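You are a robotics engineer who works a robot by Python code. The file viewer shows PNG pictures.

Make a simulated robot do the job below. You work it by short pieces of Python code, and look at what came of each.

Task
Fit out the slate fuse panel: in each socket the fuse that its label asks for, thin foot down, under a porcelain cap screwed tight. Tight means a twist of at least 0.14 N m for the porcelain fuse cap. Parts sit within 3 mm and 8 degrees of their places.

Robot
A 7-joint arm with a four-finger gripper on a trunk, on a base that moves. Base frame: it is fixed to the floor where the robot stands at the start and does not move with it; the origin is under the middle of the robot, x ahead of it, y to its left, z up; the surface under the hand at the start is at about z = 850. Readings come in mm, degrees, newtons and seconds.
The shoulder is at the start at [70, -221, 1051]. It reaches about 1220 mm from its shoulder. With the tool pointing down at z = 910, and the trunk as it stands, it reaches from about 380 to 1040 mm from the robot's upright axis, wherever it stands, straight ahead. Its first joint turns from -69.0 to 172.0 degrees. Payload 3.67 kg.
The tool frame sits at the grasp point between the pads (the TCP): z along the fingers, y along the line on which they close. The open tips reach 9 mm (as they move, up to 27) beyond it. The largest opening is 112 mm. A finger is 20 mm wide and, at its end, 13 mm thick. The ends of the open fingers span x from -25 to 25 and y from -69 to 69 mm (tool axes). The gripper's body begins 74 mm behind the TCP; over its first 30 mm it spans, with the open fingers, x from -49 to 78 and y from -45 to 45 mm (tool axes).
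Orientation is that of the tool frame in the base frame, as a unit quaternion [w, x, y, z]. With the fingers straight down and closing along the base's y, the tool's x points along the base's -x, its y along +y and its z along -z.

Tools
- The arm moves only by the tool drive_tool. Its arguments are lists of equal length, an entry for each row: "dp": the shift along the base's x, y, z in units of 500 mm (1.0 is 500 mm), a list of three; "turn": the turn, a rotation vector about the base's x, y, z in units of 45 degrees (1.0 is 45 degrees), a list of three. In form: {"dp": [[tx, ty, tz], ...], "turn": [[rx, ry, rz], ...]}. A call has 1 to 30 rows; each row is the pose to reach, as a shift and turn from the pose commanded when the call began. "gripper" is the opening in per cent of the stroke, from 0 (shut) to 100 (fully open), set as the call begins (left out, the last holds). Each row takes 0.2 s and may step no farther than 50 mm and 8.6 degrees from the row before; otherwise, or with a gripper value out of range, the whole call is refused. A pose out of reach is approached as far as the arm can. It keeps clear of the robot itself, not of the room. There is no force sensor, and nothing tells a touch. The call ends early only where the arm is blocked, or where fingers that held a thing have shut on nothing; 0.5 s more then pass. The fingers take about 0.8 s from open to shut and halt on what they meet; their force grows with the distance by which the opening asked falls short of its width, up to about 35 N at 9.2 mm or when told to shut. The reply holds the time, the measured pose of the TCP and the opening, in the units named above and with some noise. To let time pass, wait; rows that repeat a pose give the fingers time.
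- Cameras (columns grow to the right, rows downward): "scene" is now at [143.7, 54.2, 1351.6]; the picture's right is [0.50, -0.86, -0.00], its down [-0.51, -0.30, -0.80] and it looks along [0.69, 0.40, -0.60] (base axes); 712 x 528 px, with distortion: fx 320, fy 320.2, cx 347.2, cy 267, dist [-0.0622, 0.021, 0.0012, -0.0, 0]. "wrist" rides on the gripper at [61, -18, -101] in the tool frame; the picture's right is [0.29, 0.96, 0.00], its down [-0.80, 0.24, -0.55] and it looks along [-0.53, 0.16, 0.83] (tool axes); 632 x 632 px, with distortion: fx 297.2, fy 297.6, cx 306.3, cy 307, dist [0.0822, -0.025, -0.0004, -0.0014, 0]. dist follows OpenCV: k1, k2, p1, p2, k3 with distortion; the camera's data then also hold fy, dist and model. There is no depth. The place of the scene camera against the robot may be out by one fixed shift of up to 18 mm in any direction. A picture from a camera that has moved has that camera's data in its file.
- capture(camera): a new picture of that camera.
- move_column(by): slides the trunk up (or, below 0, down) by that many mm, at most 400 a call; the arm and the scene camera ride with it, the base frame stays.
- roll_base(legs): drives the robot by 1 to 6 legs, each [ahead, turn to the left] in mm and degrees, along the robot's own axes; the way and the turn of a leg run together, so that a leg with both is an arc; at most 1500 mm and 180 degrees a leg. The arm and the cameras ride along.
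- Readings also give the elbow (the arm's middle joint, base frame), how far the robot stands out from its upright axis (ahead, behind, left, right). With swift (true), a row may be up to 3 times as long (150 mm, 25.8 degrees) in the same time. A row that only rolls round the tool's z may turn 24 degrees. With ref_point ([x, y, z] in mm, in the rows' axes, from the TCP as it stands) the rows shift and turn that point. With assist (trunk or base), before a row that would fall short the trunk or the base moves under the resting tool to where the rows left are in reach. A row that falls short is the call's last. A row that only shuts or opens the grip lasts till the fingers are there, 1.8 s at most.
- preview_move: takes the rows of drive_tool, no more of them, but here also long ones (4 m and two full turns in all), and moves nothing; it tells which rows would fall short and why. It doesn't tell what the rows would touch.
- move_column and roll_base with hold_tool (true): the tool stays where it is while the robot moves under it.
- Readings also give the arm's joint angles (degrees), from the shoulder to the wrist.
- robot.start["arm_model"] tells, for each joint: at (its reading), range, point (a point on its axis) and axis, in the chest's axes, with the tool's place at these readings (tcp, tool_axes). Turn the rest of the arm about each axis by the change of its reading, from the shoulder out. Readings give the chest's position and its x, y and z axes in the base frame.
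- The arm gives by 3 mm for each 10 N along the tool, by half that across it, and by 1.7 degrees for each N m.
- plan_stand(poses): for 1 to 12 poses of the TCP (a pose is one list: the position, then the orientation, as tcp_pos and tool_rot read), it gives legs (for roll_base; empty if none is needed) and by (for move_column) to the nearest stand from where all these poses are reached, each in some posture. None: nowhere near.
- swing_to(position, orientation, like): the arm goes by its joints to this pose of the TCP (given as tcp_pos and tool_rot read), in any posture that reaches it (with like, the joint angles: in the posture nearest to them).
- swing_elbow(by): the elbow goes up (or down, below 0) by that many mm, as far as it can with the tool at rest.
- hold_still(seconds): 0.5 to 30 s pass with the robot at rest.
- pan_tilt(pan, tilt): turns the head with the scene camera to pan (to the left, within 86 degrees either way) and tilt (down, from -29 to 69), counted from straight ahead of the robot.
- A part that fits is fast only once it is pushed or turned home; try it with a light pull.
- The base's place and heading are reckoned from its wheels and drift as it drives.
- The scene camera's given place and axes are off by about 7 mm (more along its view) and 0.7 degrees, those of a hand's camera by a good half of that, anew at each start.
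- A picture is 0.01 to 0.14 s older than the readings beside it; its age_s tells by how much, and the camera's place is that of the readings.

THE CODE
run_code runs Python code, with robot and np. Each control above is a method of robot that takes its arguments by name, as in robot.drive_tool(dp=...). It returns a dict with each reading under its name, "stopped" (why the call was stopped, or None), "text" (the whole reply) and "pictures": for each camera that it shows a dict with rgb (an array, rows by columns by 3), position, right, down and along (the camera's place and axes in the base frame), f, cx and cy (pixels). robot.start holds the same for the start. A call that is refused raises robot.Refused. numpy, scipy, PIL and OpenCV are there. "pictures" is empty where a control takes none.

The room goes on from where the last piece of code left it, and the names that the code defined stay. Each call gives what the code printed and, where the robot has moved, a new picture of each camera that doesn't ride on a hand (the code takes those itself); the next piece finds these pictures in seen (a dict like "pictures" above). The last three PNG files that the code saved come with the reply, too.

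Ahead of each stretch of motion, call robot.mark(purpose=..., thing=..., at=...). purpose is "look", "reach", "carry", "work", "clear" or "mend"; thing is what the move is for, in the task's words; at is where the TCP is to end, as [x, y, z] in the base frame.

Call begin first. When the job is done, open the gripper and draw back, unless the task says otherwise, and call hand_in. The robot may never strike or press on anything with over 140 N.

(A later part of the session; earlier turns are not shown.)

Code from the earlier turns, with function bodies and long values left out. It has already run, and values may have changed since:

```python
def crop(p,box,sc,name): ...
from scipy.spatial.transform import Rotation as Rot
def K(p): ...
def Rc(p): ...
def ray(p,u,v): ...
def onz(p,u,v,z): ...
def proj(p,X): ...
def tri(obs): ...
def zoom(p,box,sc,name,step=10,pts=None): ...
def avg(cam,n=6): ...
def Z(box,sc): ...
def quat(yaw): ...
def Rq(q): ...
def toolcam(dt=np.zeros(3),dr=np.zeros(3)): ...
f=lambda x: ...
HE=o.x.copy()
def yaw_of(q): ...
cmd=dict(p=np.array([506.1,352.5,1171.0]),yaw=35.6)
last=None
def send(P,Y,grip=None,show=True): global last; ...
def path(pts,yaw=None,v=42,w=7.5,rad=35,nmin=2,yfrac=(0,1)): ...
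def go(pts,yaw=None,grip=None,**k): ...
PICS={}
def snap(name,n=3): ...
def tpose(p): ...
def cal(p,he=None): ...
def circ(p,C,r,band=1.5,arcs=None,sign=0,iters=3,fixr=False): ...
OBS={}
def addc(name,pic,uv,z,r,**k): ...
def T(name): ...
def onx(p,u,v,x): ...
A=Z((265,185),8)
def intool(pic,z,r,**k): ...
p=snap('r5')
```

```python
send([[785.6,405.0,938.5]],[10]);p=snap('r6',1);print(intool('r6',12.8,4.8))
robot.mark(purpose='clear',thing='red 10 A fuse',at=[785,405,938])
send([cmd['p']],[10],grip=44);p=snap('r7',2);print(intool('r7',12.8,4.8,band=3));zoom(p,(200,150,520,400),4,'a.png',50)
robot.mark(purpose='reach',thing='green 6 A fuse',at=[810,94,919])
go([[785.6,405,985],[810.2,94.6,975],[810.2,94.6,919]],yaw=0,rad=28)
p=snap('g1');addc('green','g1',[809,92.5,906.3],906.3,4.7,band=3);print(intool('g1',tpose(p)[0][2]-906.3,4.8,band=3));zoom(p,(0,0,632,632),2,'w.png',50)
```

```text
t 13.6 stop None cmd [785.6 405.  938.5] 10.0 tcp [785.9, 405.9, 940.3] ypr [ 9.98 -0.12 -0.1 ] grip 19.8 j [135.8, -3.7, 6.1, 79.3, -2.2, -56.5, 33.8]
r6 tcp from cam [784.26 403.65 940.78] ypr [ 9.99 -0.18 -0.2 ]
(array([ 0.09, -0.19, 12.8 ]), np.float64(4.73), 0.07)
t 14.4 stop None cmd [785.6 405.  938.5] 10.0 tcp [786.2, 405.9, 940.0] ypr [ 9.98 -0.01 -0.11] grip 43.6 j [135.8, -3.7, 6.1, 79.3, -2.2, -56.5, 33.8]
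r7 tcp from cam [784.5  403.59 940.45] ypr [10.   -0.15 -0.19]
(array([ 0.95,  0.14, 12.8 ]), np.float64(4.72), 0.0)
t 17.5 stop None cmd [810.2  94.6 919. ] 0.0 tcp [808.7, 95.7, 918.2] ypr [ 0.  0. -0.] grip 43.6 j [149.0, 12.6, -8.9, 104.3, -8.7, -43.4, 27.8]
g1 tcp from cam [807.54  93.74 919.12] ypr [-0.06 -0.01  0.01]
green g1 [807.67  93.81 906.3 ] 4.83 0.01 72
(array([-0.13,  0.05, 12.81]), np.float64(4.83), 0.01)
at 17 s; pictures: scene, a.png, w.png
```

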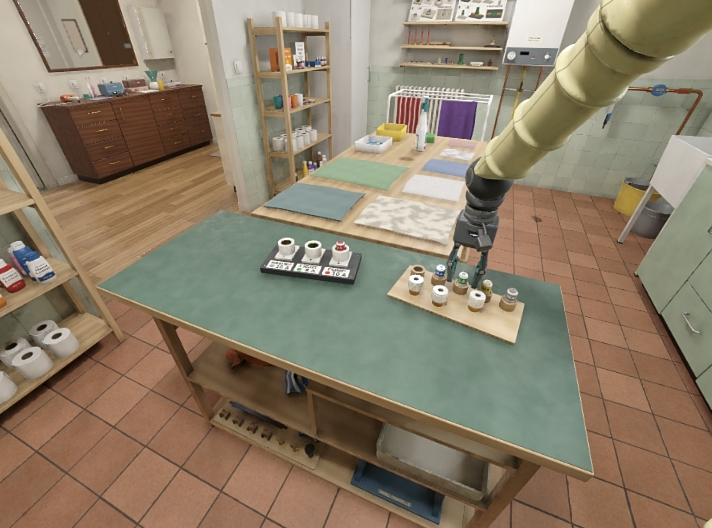

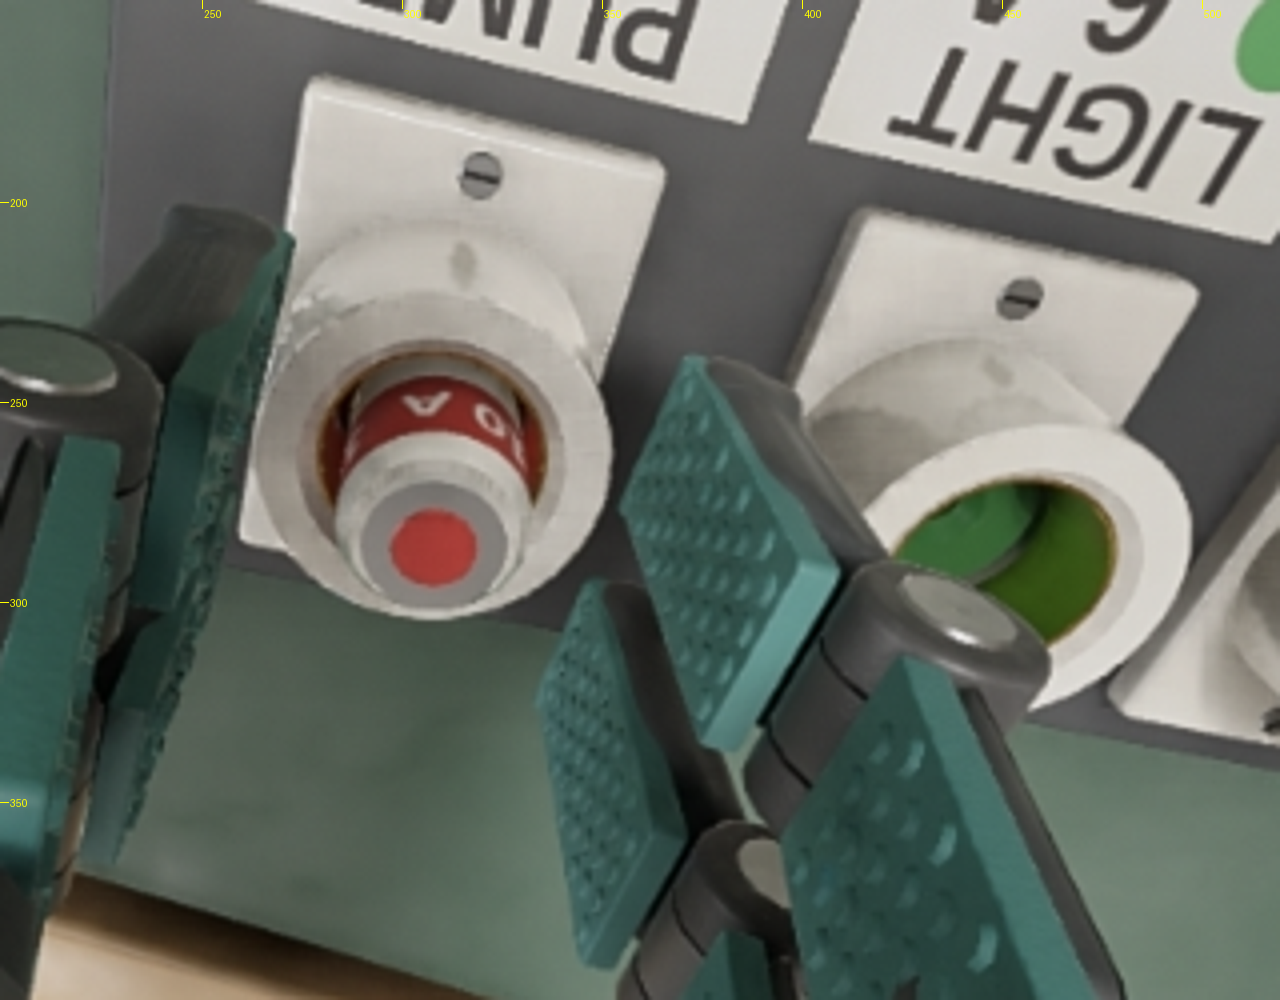

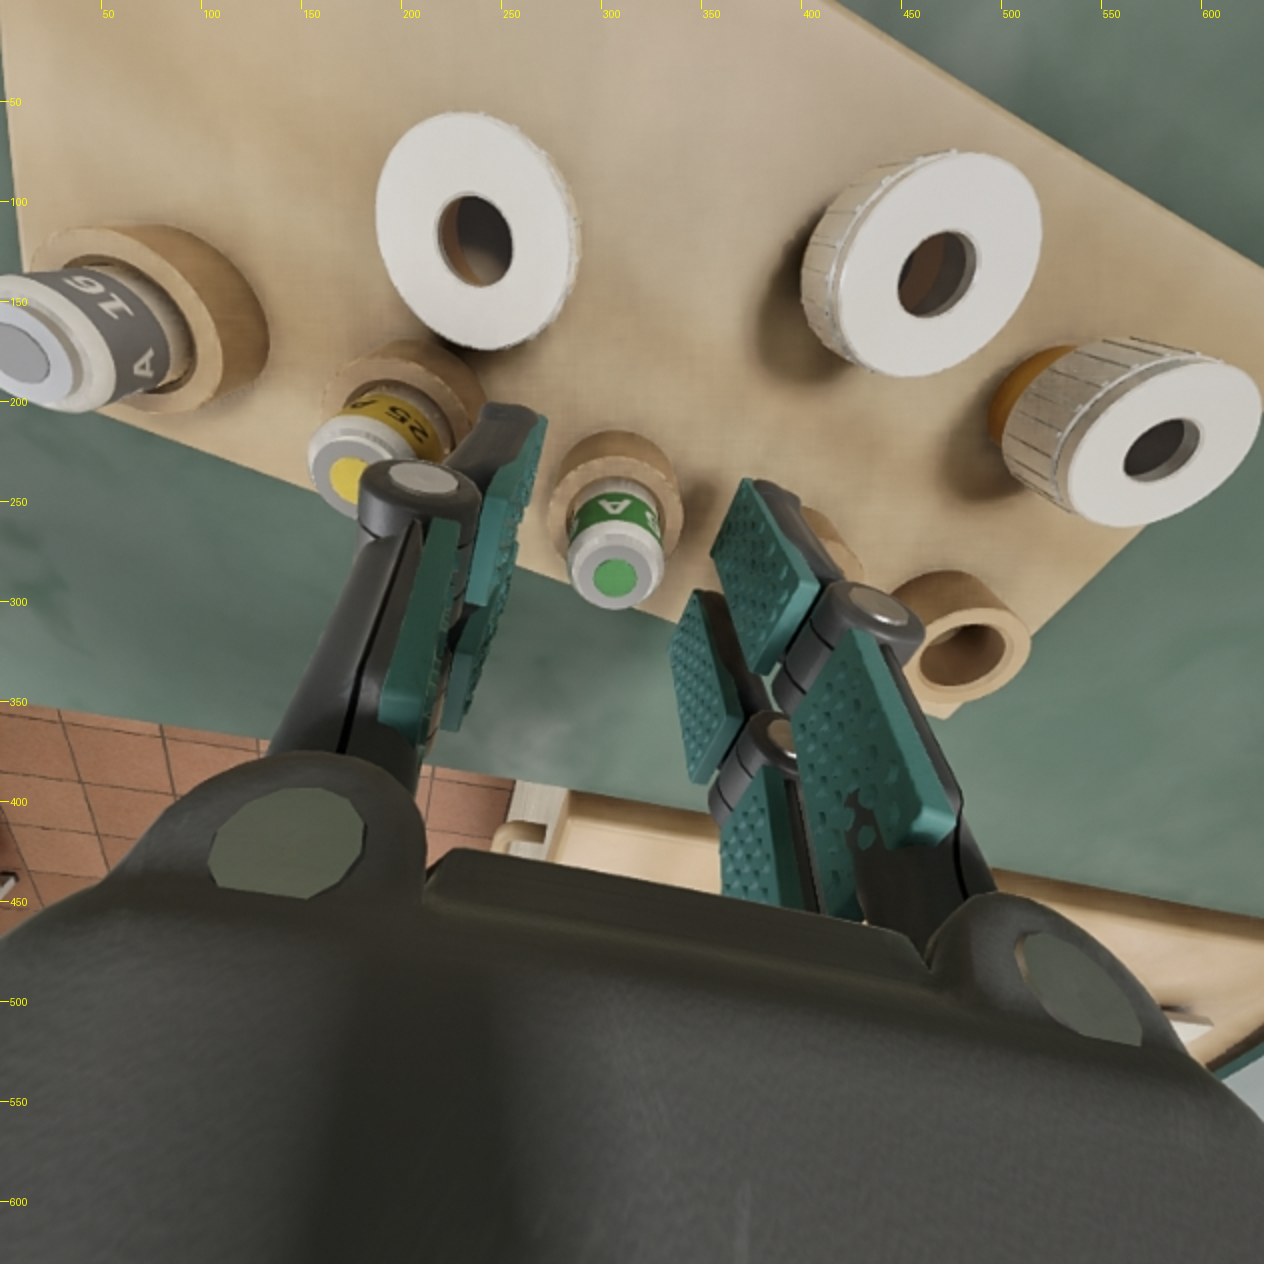

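```python
for k,X,r in [('capA',[755,192,895],6.4),('capB',[740,131,895],6.4),('capC',[758,52,895],6.4),('grey',[796,-17,906],4.8)]: addc(k,'g1',X,X[2],r,band=2.5)
robot.mark(purpose='reach',thing='green 6 A fuse',at=[810,94,919])
send([cmd['p']],[0],grip=14)
assert 18<last['grip_width']<22
robot.mark(purpose='carry',thing='green 6 A fuse',at=[767,478,939])
go([[810.2,94.6,1008],[766.8,478,1008],[766.8,478,978]],yaw=10,rad=40)
MOD={'dotR':[718.42,408.65,870],'dotG':[700.05,481.32,870],'dotY':[681.68,554.0,870]}
SOCK={'red':np.array([784.7,404.4]),'green':np.array([766.3,477.15]),'grey':np.array([747.9,549.85])}
def panel(pic,keys=MOD):
    q=cal(PICS[pic]);out={}
    for k in keys:
        try:
            C,r,e,E=circ(q,MOD[k],6.55,band=3.5)
            if len(E)>40 and e<.15 and abs(r-6.55)<.3: out[k]=C[:2]-MOD[k][:2]
        except Exception as ex: pass
    return out
p=snap('g2');d=panel('g2');print(d,intool('g2',12.8,4.8));err=SOCK['green']+d['dotG']-tpose(p)[0][:2];print('err',err)
zoom(p,(0,0,632,632),2,'w.png',50)
```

```text
capA g1 [753.7  193.83 895.  ] 6.51 0.01 72
capB g1 [738.71 132.48 895.  ] 6.49 0.0 72
capC g1 [756.98  53.19 895.  ] 6.44 0.01 72
grey g1 [795.58 -15.47 906.  ] 4.84 0.01 42
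t 18.2 stop None cmd [810.2  94.6 919. ] 0.0 tcp [808.9, 95.7, 917.9] ypr [ 0.  0. -0.] grip 19.3 j [149.0, 12.6, -8.9, 104.3, -8.7, -43.4, 27.8]
t 21.8 stop None cmd [766.8 478.  978. ] 10.0 tcp [765.8, 479.5, 978.5] ypr [9.87 0.24 0.09] grip 19.3 j [134.2, -8.0, 8.0, 70.4, -0.1, -63.3, 37.1]
g2 tcp from cam [764.43 477.16 978.73] ypr [9.7  0.04 0.13]
{'dotR': array([-0.62, -0.12]), 'dotG': array([-0.48, -0.08]), 'dotY': array([-0.49,  0.31])} (array([-0.11, -0.08, 12.8 ]), np.float64(4.83), 0.08)
err [ 1.39 -0.08]
at 22 s; pictures: scene, w.png
```

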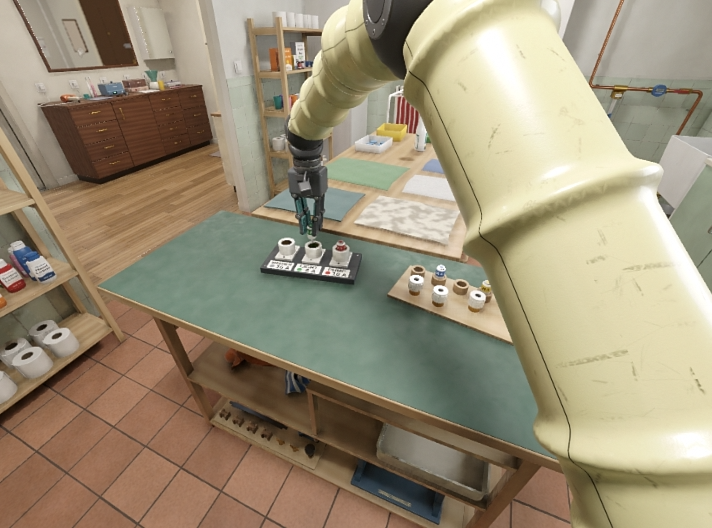

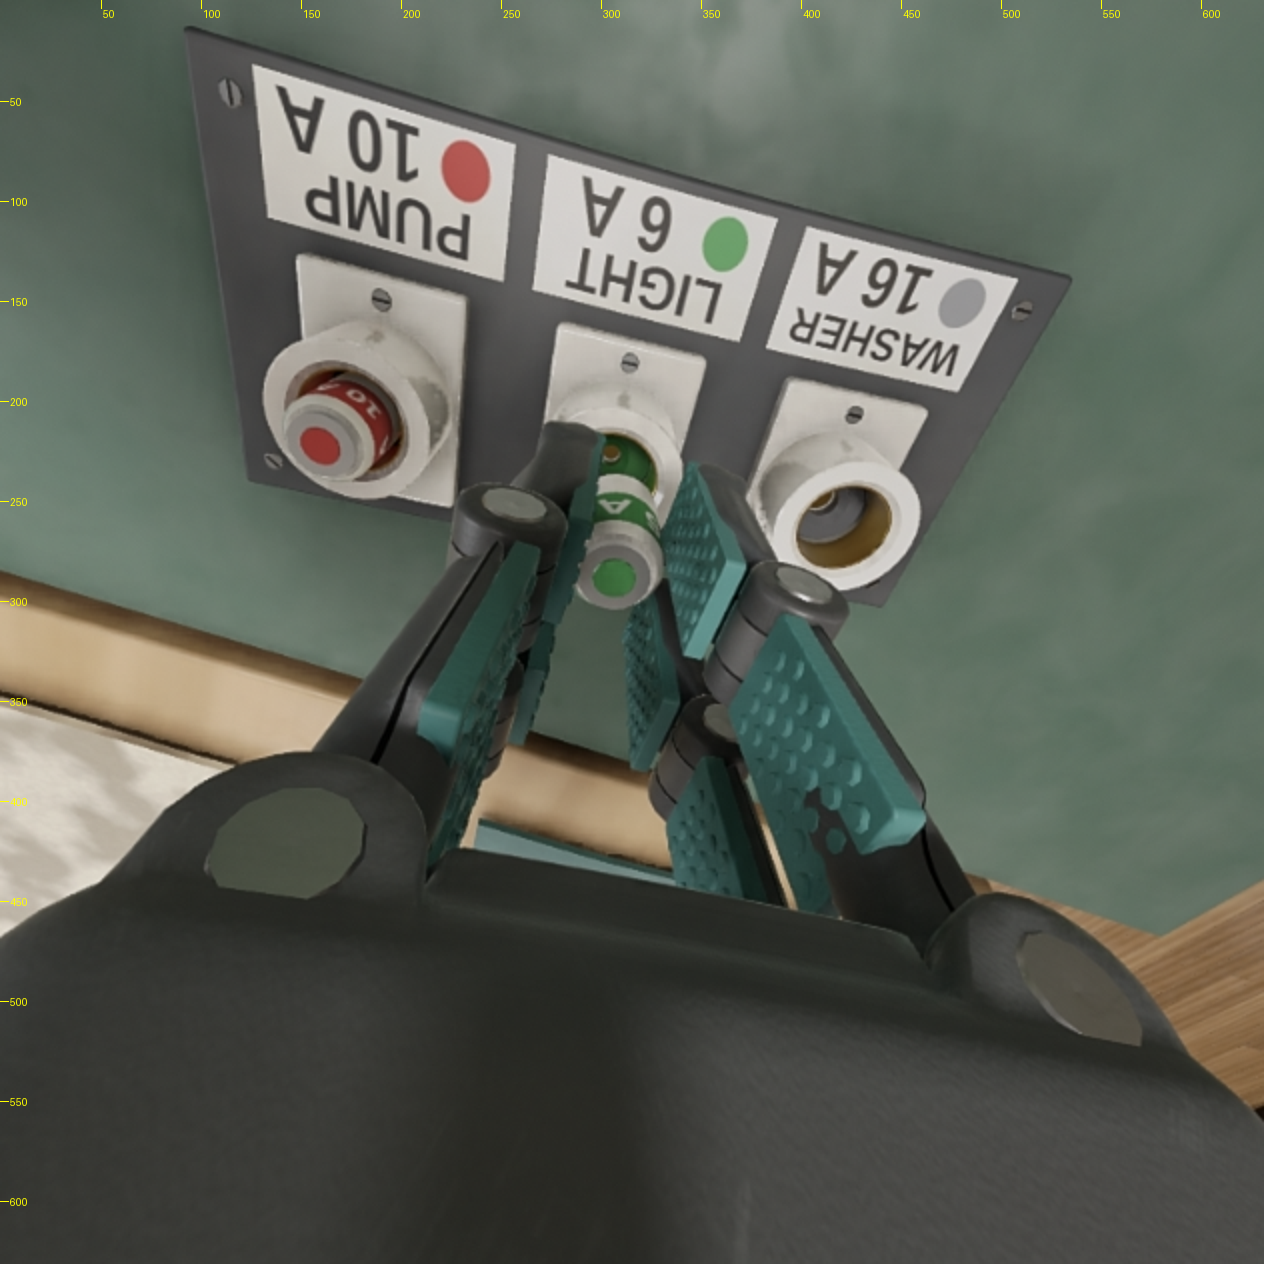

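```python
go([[767.9,477.9,968],[767.9,477.9,938.8]],v=16,rad=4)
p=snap('g3');d=panel('g3');print(d,intool('g3',12.8,4.8));err=SOCK['green']+d['dotG']-tpose(p)[0][:2];print('err',err)
addc('redIn','g2',[784,404,927],927,4.8,band=3);addc('redIn','r7',[784,404,927],927,4.8,band=3);addc('redIn','g3',[784,404,927],927,4.8,band=3);print(T('redIn'))
zoom(p,(0,100,520,400),3,'w.png',50)
```

```text
t 23.0 stop None cmd [767.9 477.9 938.8] 10.0 tcp [766.0, 478.8, 939.1] ypr [9.87 0.24 0.09] grip 19.3 j [132.1, -8.1, 7.7, 71.5, -0.1, -60.2, 37.0]
g3 tcp from cam [765.22 476.36 938.95] ypr [9.87 0.16 0.04]
{'dotR': array([-1.42, -0.53]), 'dotG': array([-1.42, -0.91]), 'dotY': array([-1.57, -0.98])} (array([-0.15, -0.04, 12.8 ]), np.float64(4.79), 0.08)
err [-0.35 -0.12]
redIn g2 [783.68 403.82 927.  ] 4.75 0.01 72
redIn r7 [783.92 403.7  927.  ] 4.75 0.03 72
redIn g3 [782.45 403.9  927.  ] 4.76 0.0 72
(array([783.75, 403.66, 926.32]), [0.2, 0.5, 0.7])
at 23 s; pictures: scene, w.png
```

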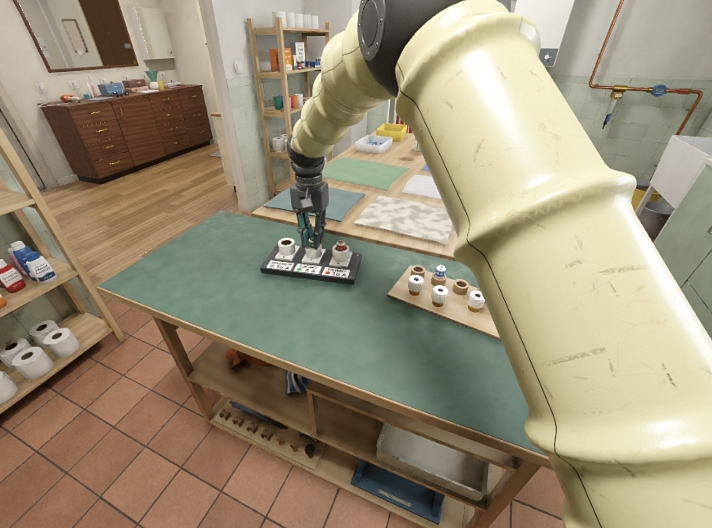

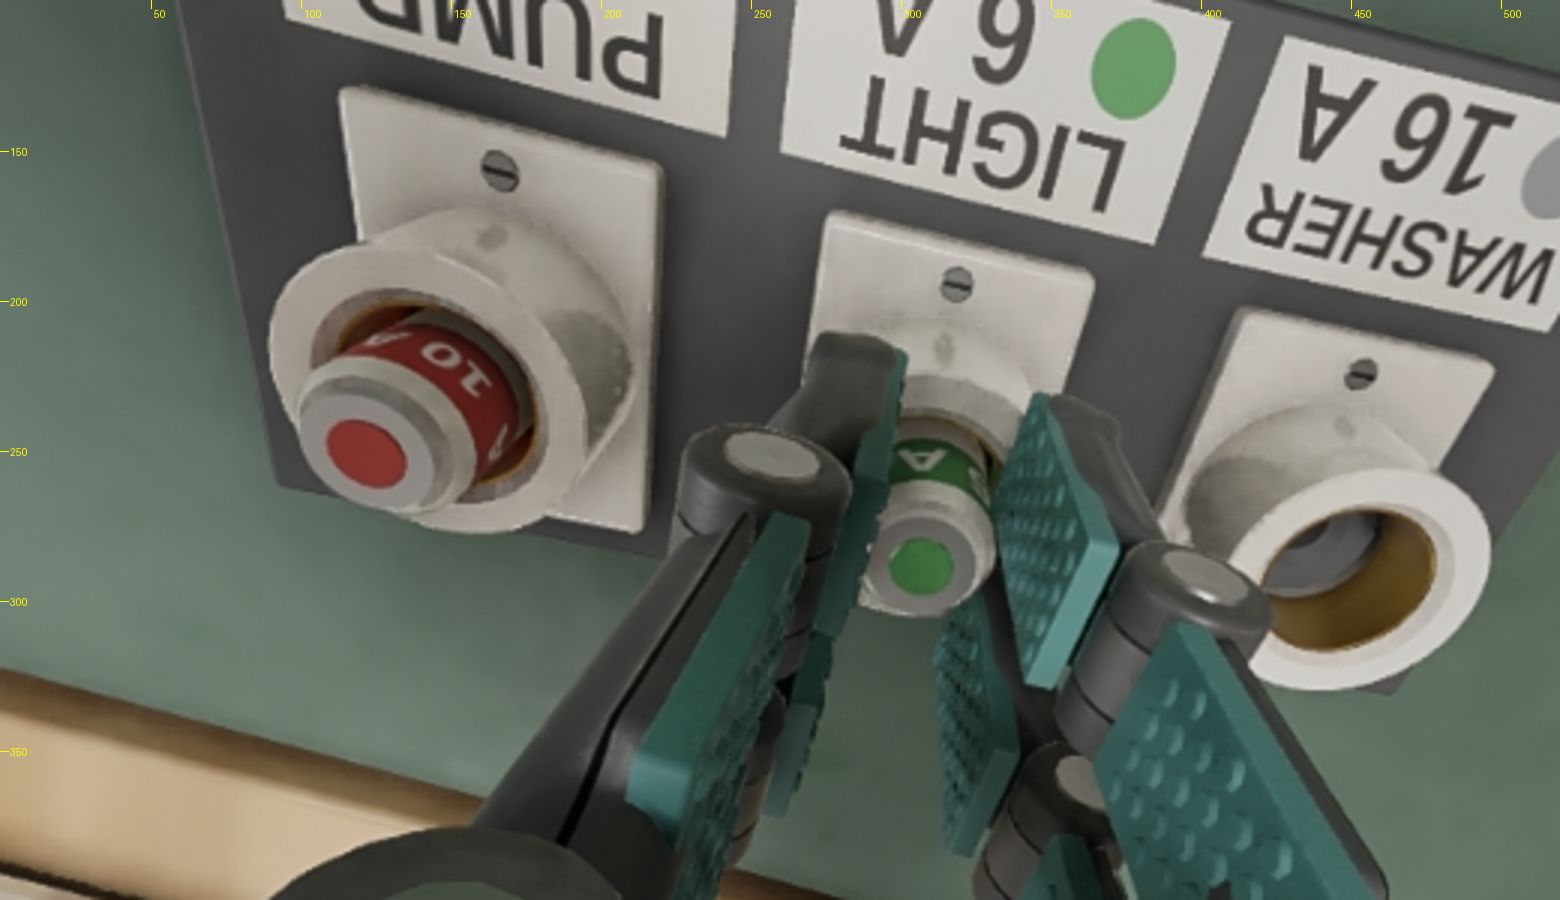

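```python
robot.mark(purpose='clear',thing='green 6 A fuse',at=[767,478,939])
send([cmd['p']],[10],grip=44);p=snap('g4',2);print(intool('g4',12.8,4.8,band=3));zoom(p,(200,150,520,400),3,'a.png',50)
robot.mark(purpose='reach',thing='grey 16 A fuse',at=[798,-14,919])
go([[767.9,477.9,990],[798.4,-14.6,975],[798.4,-14.6,919]],yaw=0,rad=28)
p=snap('y1');print(intool('y1',tpose(p)[0][2]-906.3,4.8,band=2),intool('y1',tpose(p)[0][2]-906,8.1,band=1.5));zoom(p,(0,0,632,632),2,'w.png',50)
```

```text
t 23.6 stop None cmd [767.9 477.9 938.8] 10.0 tcp [766.2, 478.8, 938.8] ypr [10.33  0.12  0.1 ] grip 43.5 j [132.1, -8.0, 7.8, 71.5, -0.2, -60.2, 36.6]
g4 tcp from cam [766.66 477.01 938.28] ypr [10.25  0.2   0.14]
(array([ 0.16,  0.43, 12.8 ]), np.float64(4.91), 0.02)
t 27.9 stop None cmd [798.4 -14.6 919. ] 0.0 tcp [797.6, -14.1, 921.1] ypr [ 0.11  0.11 -0.  ] grip 43.5 j [154.8, 17.6, -16.7, 110.6, -12.4, -40.8, 22.2]
y1 tcp from cam [796.96 -15.64 919.86] ypr [ 0.04  0.07 -0.22]
(array([-0.91, -0.44, 13.56]), np.float64(4.96), 0.01) (array([-1.15, -0.34, 13.86]), np.float64(8.23), 0.08)
at 28 s; pictures: scene, a.png, w.png
```

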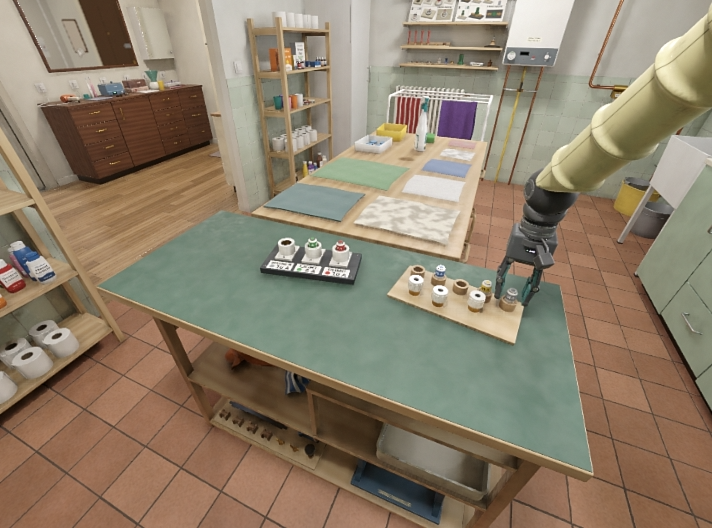

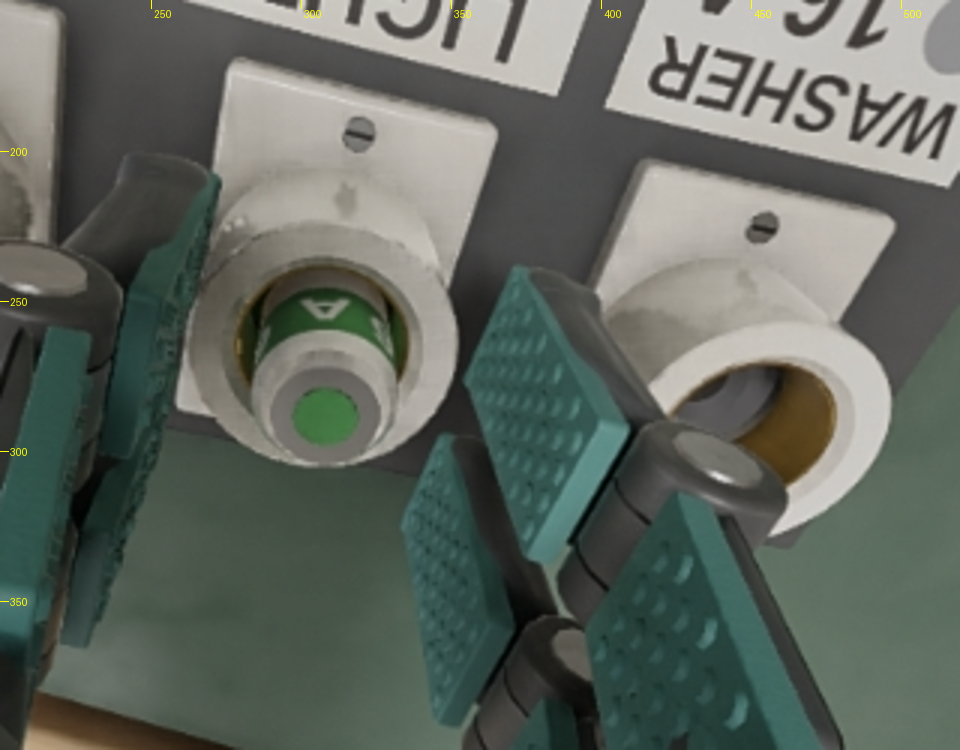

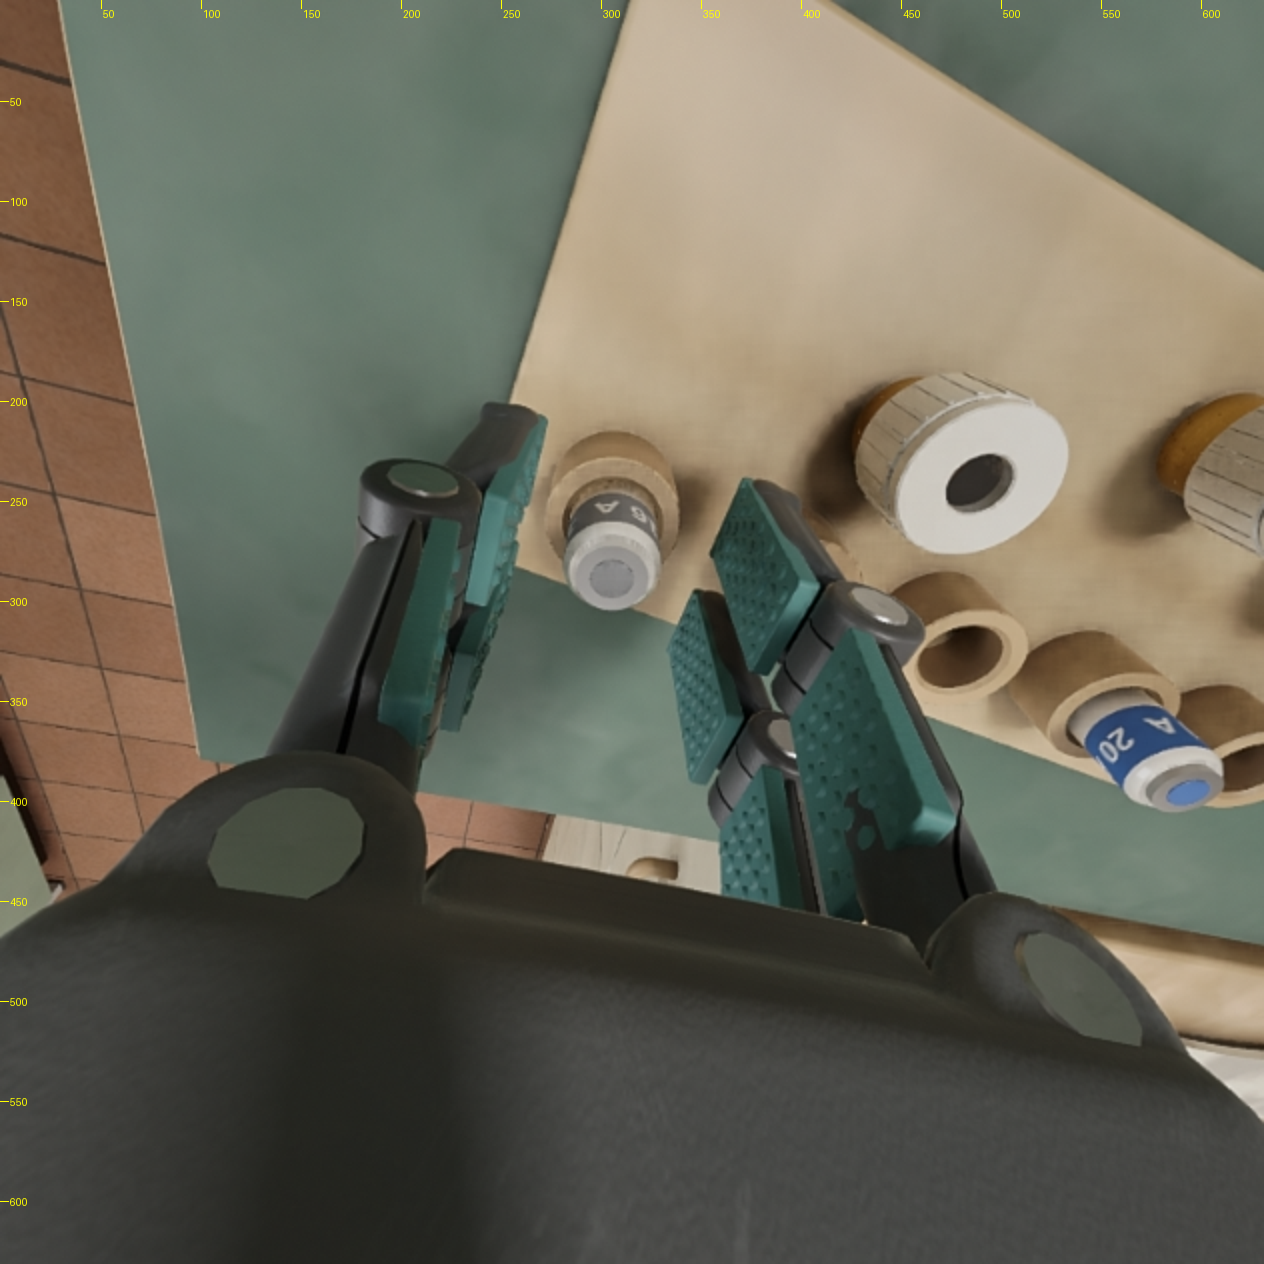

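```python
addc('capC','y1',[757,53,895],895,6.4,band=2.5)
send([cmd['p']],[0],grip=14)
assert 18<last['grip_width']<22
P,Y=path([[798.4,-14.6,1010],[749.3,550.5,1010],[749.3,550.5,978]],yaw=10,rad=40,v=45)
def prev(P,Y): return robot.preview_move(dp=((np.array(P)-cmd['p'])/500).tolist(),turn=[[0,0,float((y-cmd['yaw'])/45)] for y in Y])['text']
t=prev(P,Y);print(t);assert 'every row' in t
robot.mark(purpose='carry',thing='grey 16 A fuse',at=[749,550,939])
send(P,Y)
p=snap('y2');d=panel('y2');print(d,intool('y2',12.8,4.8));err=SOCK['grey']+d['dotY']-tpose(p)[0][:2];print('err',err)
zoom(p,(0,0,632,632),2,'w.png',50)
```

```text
capC y1 [758.91  54.44 895.  ] 6.53 0.01 72
t 28.6 stop None cmd [798.4 -14.6 919. ] 0.0 tcp [798.0, -14.2, 920.8] ypr [ 0.11  0.11 -0.  ] grip 19.5 j [154.8, 17.6, -16.7, 110.5, -12.4, -40.8, 22.2]
every row is in reach
t 33.1 stop None cmd [749.3 550.5 978. ] 10.0 tcp [746.9, 551.2, 979.7] ypr [ 9.98 -0.11  0.01] grip 19.5 j [129.6, -12.7, 8.5, 60.3, 1.5, -67.9, 40.3]
y2 tcp from cam [745.86 548.84 978.3 ] ypr [ 9.85 -0.25  0.1 ]
{'dotR': array([-1.48, -1.07]), 'dotG': array([-1.32, -1.6 ]), 'dotY': array([-1.23, -1.87])} (array([-0.39,  0.25, 12.8 ]), np.float64(4.9), 0.09)
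err [ 0.8  -0.85]
at 33 s; pictures: scene, w.png
```

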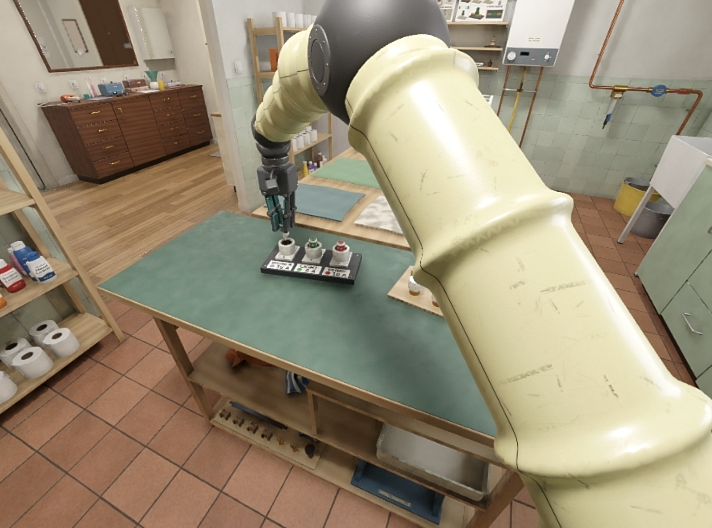

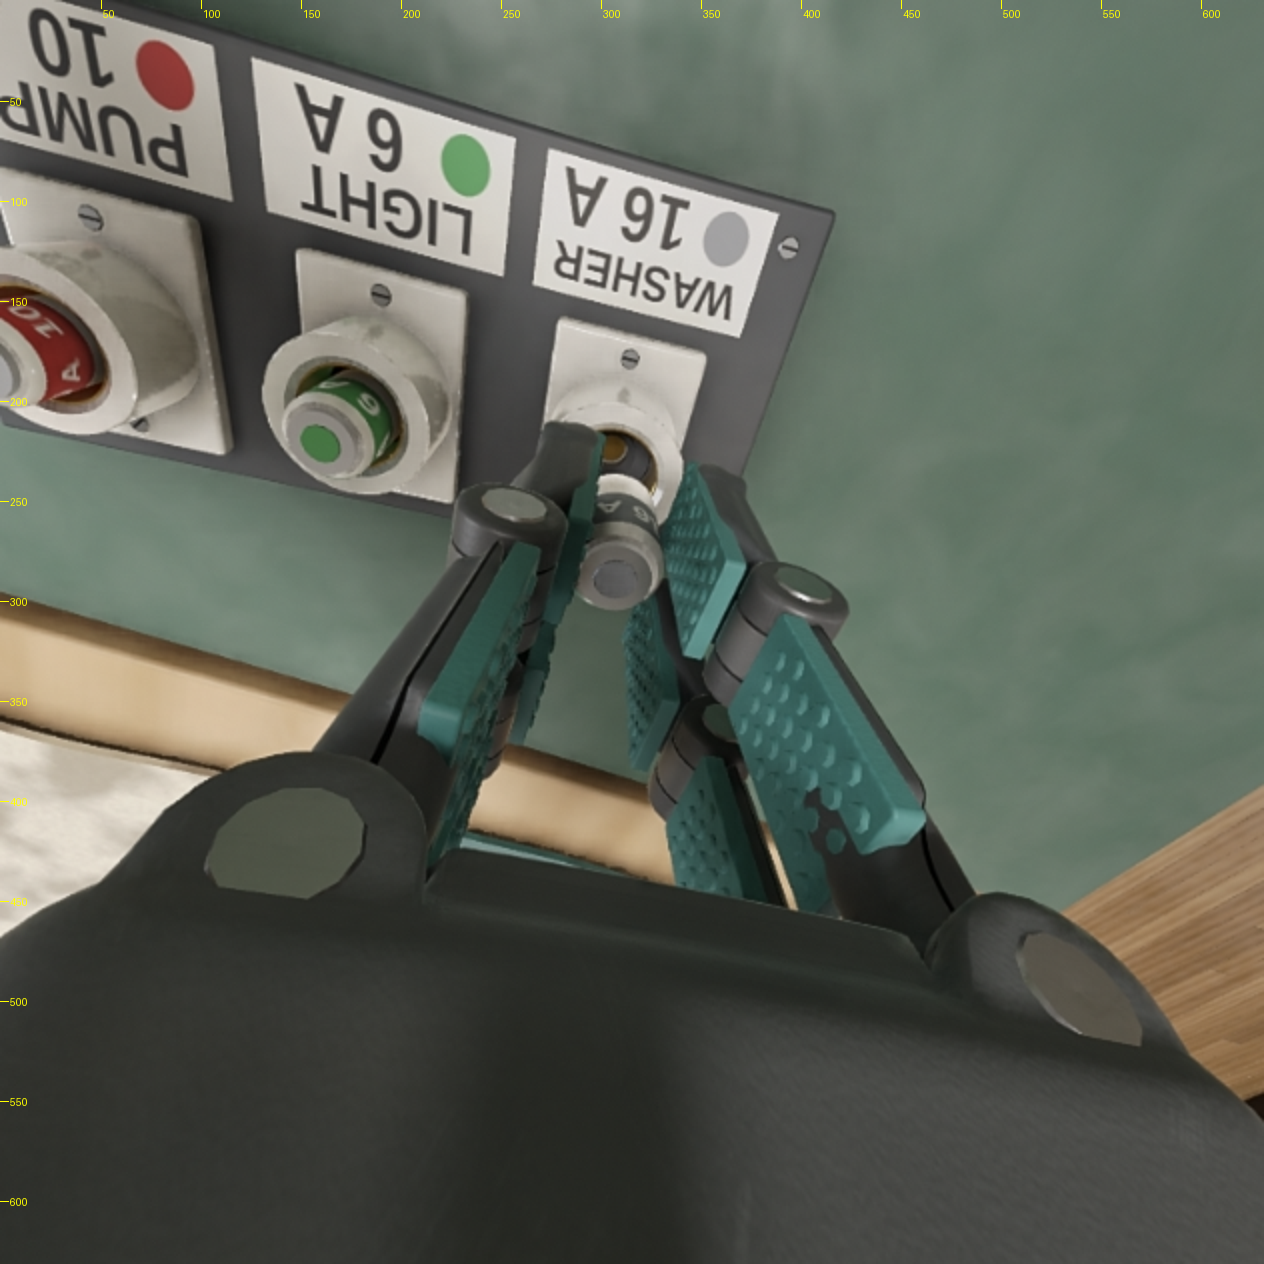

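```python
go([[749.6,549.6,968],[749.6,549.6,938.5]],v=16,rad=4)
p=snap('y3');d=panel('y3');f=intool('y3',12.8,4.8);print(d,f);err=SOCK['grey']+d['dotY']-tpose(p)[0][:2];print('err',err)
if np.linalg.norm(err)<1.5 and np.linalg.norm(f[0][:2])<1.1:
    robot.mark(purpose='clear',thing='grey 16 A fuse',at=[749,550,939])
    send([cmd['p']],[10],grip=44);p=snap('y4',2);print(intool('y4',12.8,4.8,band=2))
zoom(p,(0,100,520,400),3,'w.png',50)
zoom(PICS['y1'],(410,170,632,290),7,'a.png')
```

```text
t 34.3 stop None cmd [749.6 549.6 938.5] 10.0 tcp [748.3, 550.2, 939.5] ypr [ 9.87 -0.08  0.35] grip 19.6 j [127.8, -12.7, 8.2, 62.0, 1.5, -64.5, 40.1]
y3 tcp from cam [747.17 548.74 938.84] ypr [ 9.86 -0.09  0.32]
{'dotR': array([-1.36,  0.47]), 'dotG': array([-1.14, -0.31]), 'dotY': array([-1.04, -0.68])} (array([-0.65,  0.16, 12.8 ]), np.float64(4.7), 0.16)
err [-0.31  0.44]
t 35.0 stop None cmd [749.6 549.6 938.5] 10.0 tcp [749.1, 550.2, 939.6] ypr [ 9.98 -0.24 -0.09] grip 43.6 j [127.7, -12.9, 8.0, 61.7, 1.3, -64.8, 40.2]
y4 tcp from cam [748.84 547.74 940.18] ypr [ 9.83 -0.23 -0.12]
(array([ 0.66,  0.65, 12.8 ]), np.float64(4.81), 0.21)
at 35 s; pictures: scene, w.png, a.png
```

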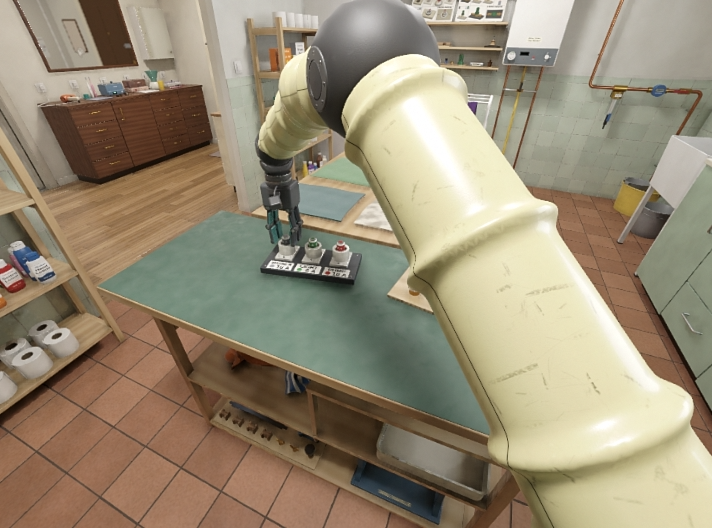

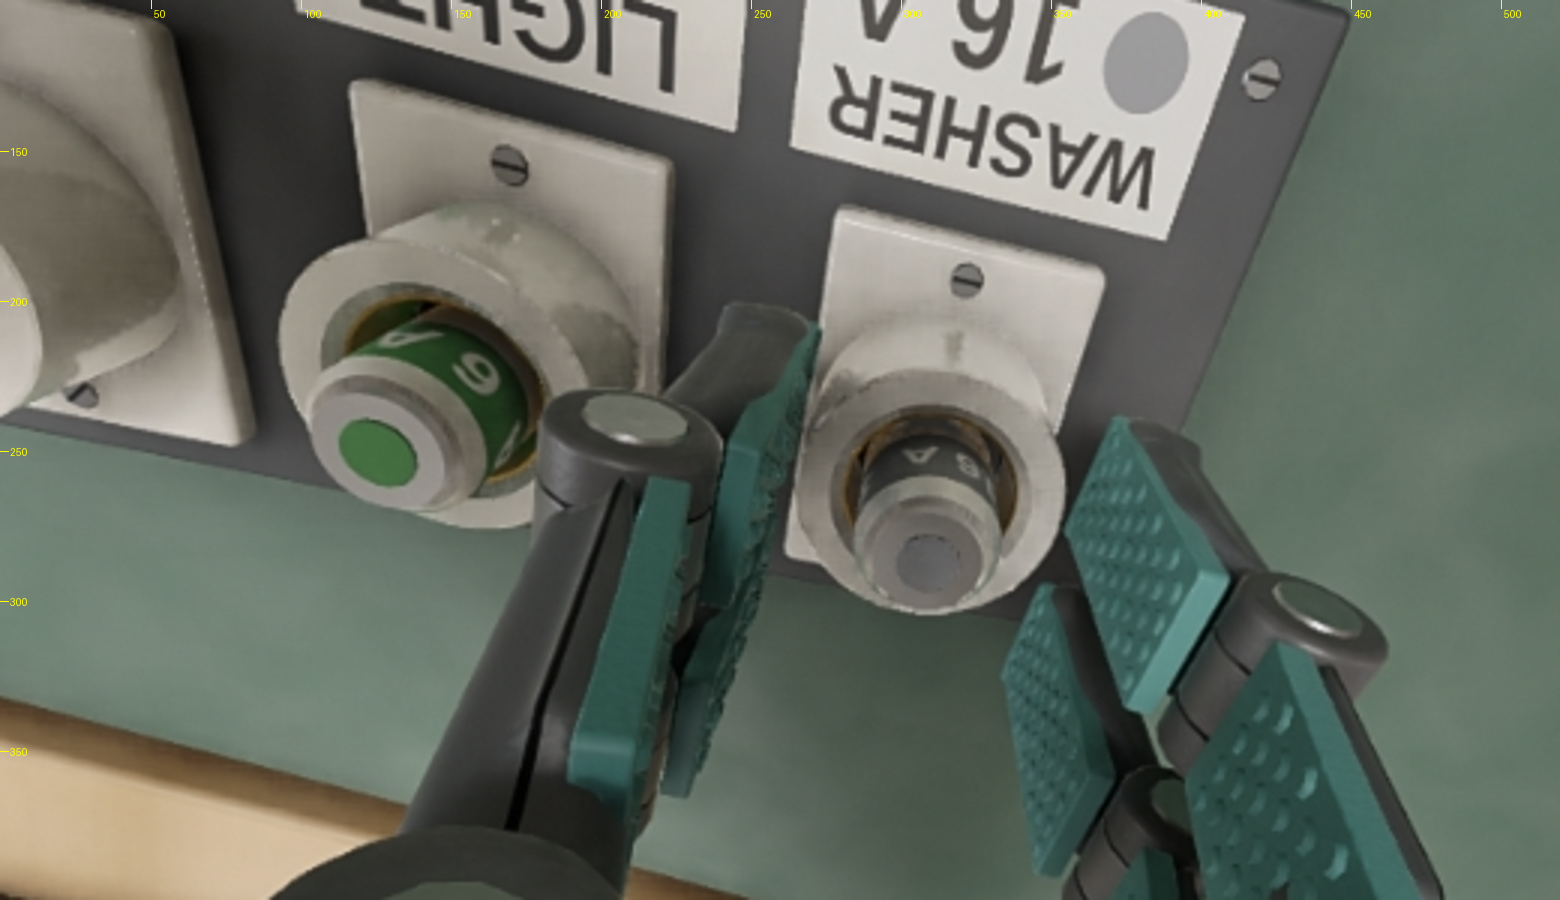

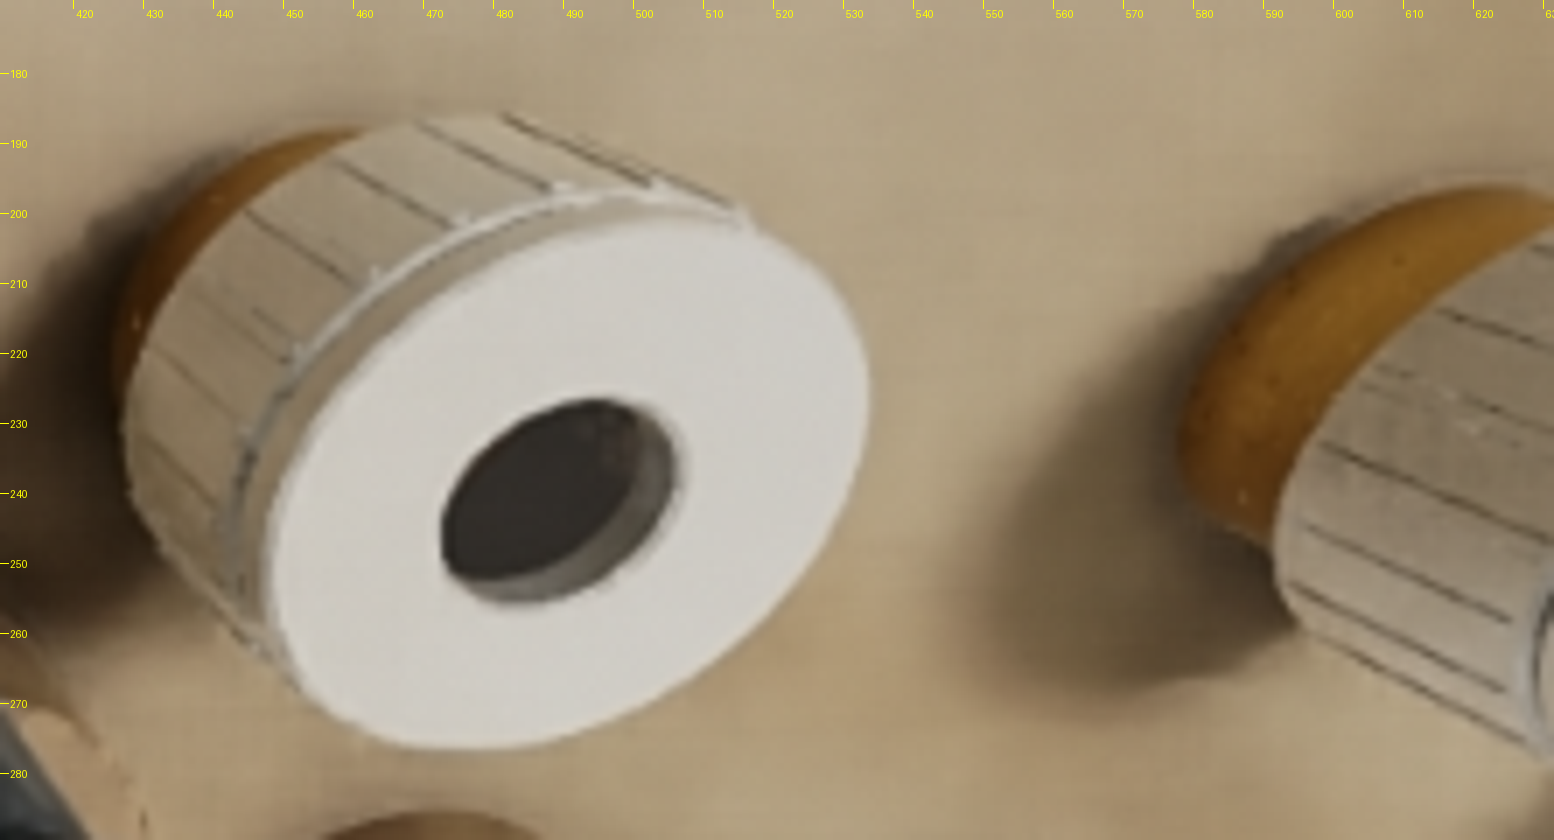

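```python
for k in ['capA','capB','capC']: print(k,T(k))
q=cal(PICS['y1']);A=Z((410,170),7);C=onz(q,*OBS['capC']['y1'],895)
print(circ(q,C,16.8,band=1,arcs=[(-20,160)])[:3])
def zfor(q,uv,C,r):
    zs=np.arange(850,900,.1);d=np.array([np.linalg.norm(onz(q,*uv,z)[:2]-C[:2]) for z in zs])-r
    return zs[:-1][d[1:]*d[:-1]<0],round(d.min()+r,2)
for n,uv,r in [('porc bottom',(245,210),17.8),('porc bottom',(150,345),17.8),('shoulder',(375,282),17.8),('sil',(600,150),17.8),('sil',(210,600),17.8),('shell',(205,185),13.5),('ceil',(600,535),6.5)]: print(n,zfor(q,A(*uv),C,r))
print(circ(q,[740.5,133.7,856],13.5,band=2.5,arcs=[(215,360)])[:3])
print(onz(q,*A(205,185),856)-C)
things={'capA':(755,192,18),'capB':(740,132,18),'capC':(758,53,18),'hR':(820.5,202.5,18),'hB':(814,148,18),'hG':(808,93,18),'hY':(802,39,18),'hGr':(796,-16,18)}
def clear(k,yaw,gone=()):
    c=np.array(things[k][:2]);m=99
    for n,(x,y,r) in things.items():
        if n==k or n in gone: continue
        d=abs(Rot.from_euler('z',-yaw,degrees=True).apply([x-c[0],y-c[1],0])[:2]); m=min(m,np.linalg.norm(np.maximum(d-[25,43],0))-r)
    return round(m)
for k,g in [('capA',()),('capB',('capA',)),('capC',('capA','capB'))]: print(k,[(y,clear(k,y,g)) for y in range(30,210,15)])
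```

```text
capA (array([754.65, 191.9 , 896.19]), [1.5, 1.4, 0.1, 0.8, 1.2])
capB (array([739.82, 131.16, 896.82]), [1.3, 0.7, 1.1])
capC (array([757.82,  52.5 , 896.99]), [1.3, 1.4, 0.8])
(array([758.97,  54.59, 895.  ]), np.float64(16.7), 0.04)
porc bottom (array([871.8]), np.float64(7.44))
porc bottom (array([872.4]), np.float64(9.13))
shoulder (array([890.7]), np.float64(4.62))
sil (array([870.1, 881.6]), np.float64(17.43))
sil (array([874.1, 885.1]), np.float64(17.44))
shell (array([855.4]), np.float64(11.02))
ceil (array([891.4]), np.float64(0.1))
(array([739.87, 130.56, 856.  ]), np.float64(12.61), 0.52)
[ -6.61 -12.08 -39.  ]
capA [(30, 0), (45, 10), (60, 1), (75, 0), (90, 4), (105, 5), (120, 1), (135, -6), (150, -2), (165, 1), (180, -1), (195, -6)]
capB [(30, 11), (45, 13), (60, 11), (75, 8), (90, 11), (105, 15), (120, 11), (135, 8), (150, 14), (165, 13), (180, 18), (195, 15)]
capC [(30, -12), (45, -18), (60, -16), (75, -15), (90, -17), (105, -18), (120, -9), (135, -2), (150, -1), (165, -2), (180, 1), (195, -4)]
at 35 s; pictures: none, as the robot has not moved
```

```python
robot.mark(purpose='reach',thing='porcelain fuse cap',at=[756,194,903])
go([[749.6,549.6,990],[756.3,194,975],[756.3,194,935]],yaw=100,grip=50,rad=28,w=8.3,yfrac=(.08,.97))
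p=snap('a1');zc=tpose(p)[0][2]-895.3;f=intool('a1',zc,6.45,band=3.5,sign=1);print(f,tpose(p)[1]@f[0]);print(intool('a1',zc,16.7,band=3,arcs=[(110,250)]));zoom(p,(0,0,632,632),2,'w.png',50)
```

```text
t 38.9 stop None cmd [756.3 194.  935. ] 100.0 tcp [754.8, 195.0, 935.7] ypr [99.9  -0.16  0.01] grip 49.5 j [147.3, 23.3, 13.8, 105.0, -35.8, -51.0, -40.3]
a1 tcp from cam [755.02 193.72 935.26] ypr [99.83 -0.15 -0.07]
(array([ 0.22,  0.12, 39.96]), np.float64(6.58), 0.12) [  0.03  -0.28 -39.96]
(array([ 0.18,  0.26, 39.96]), np.float64(16.67), 0.1)
at 39 s; pictures: scene, w.png
```

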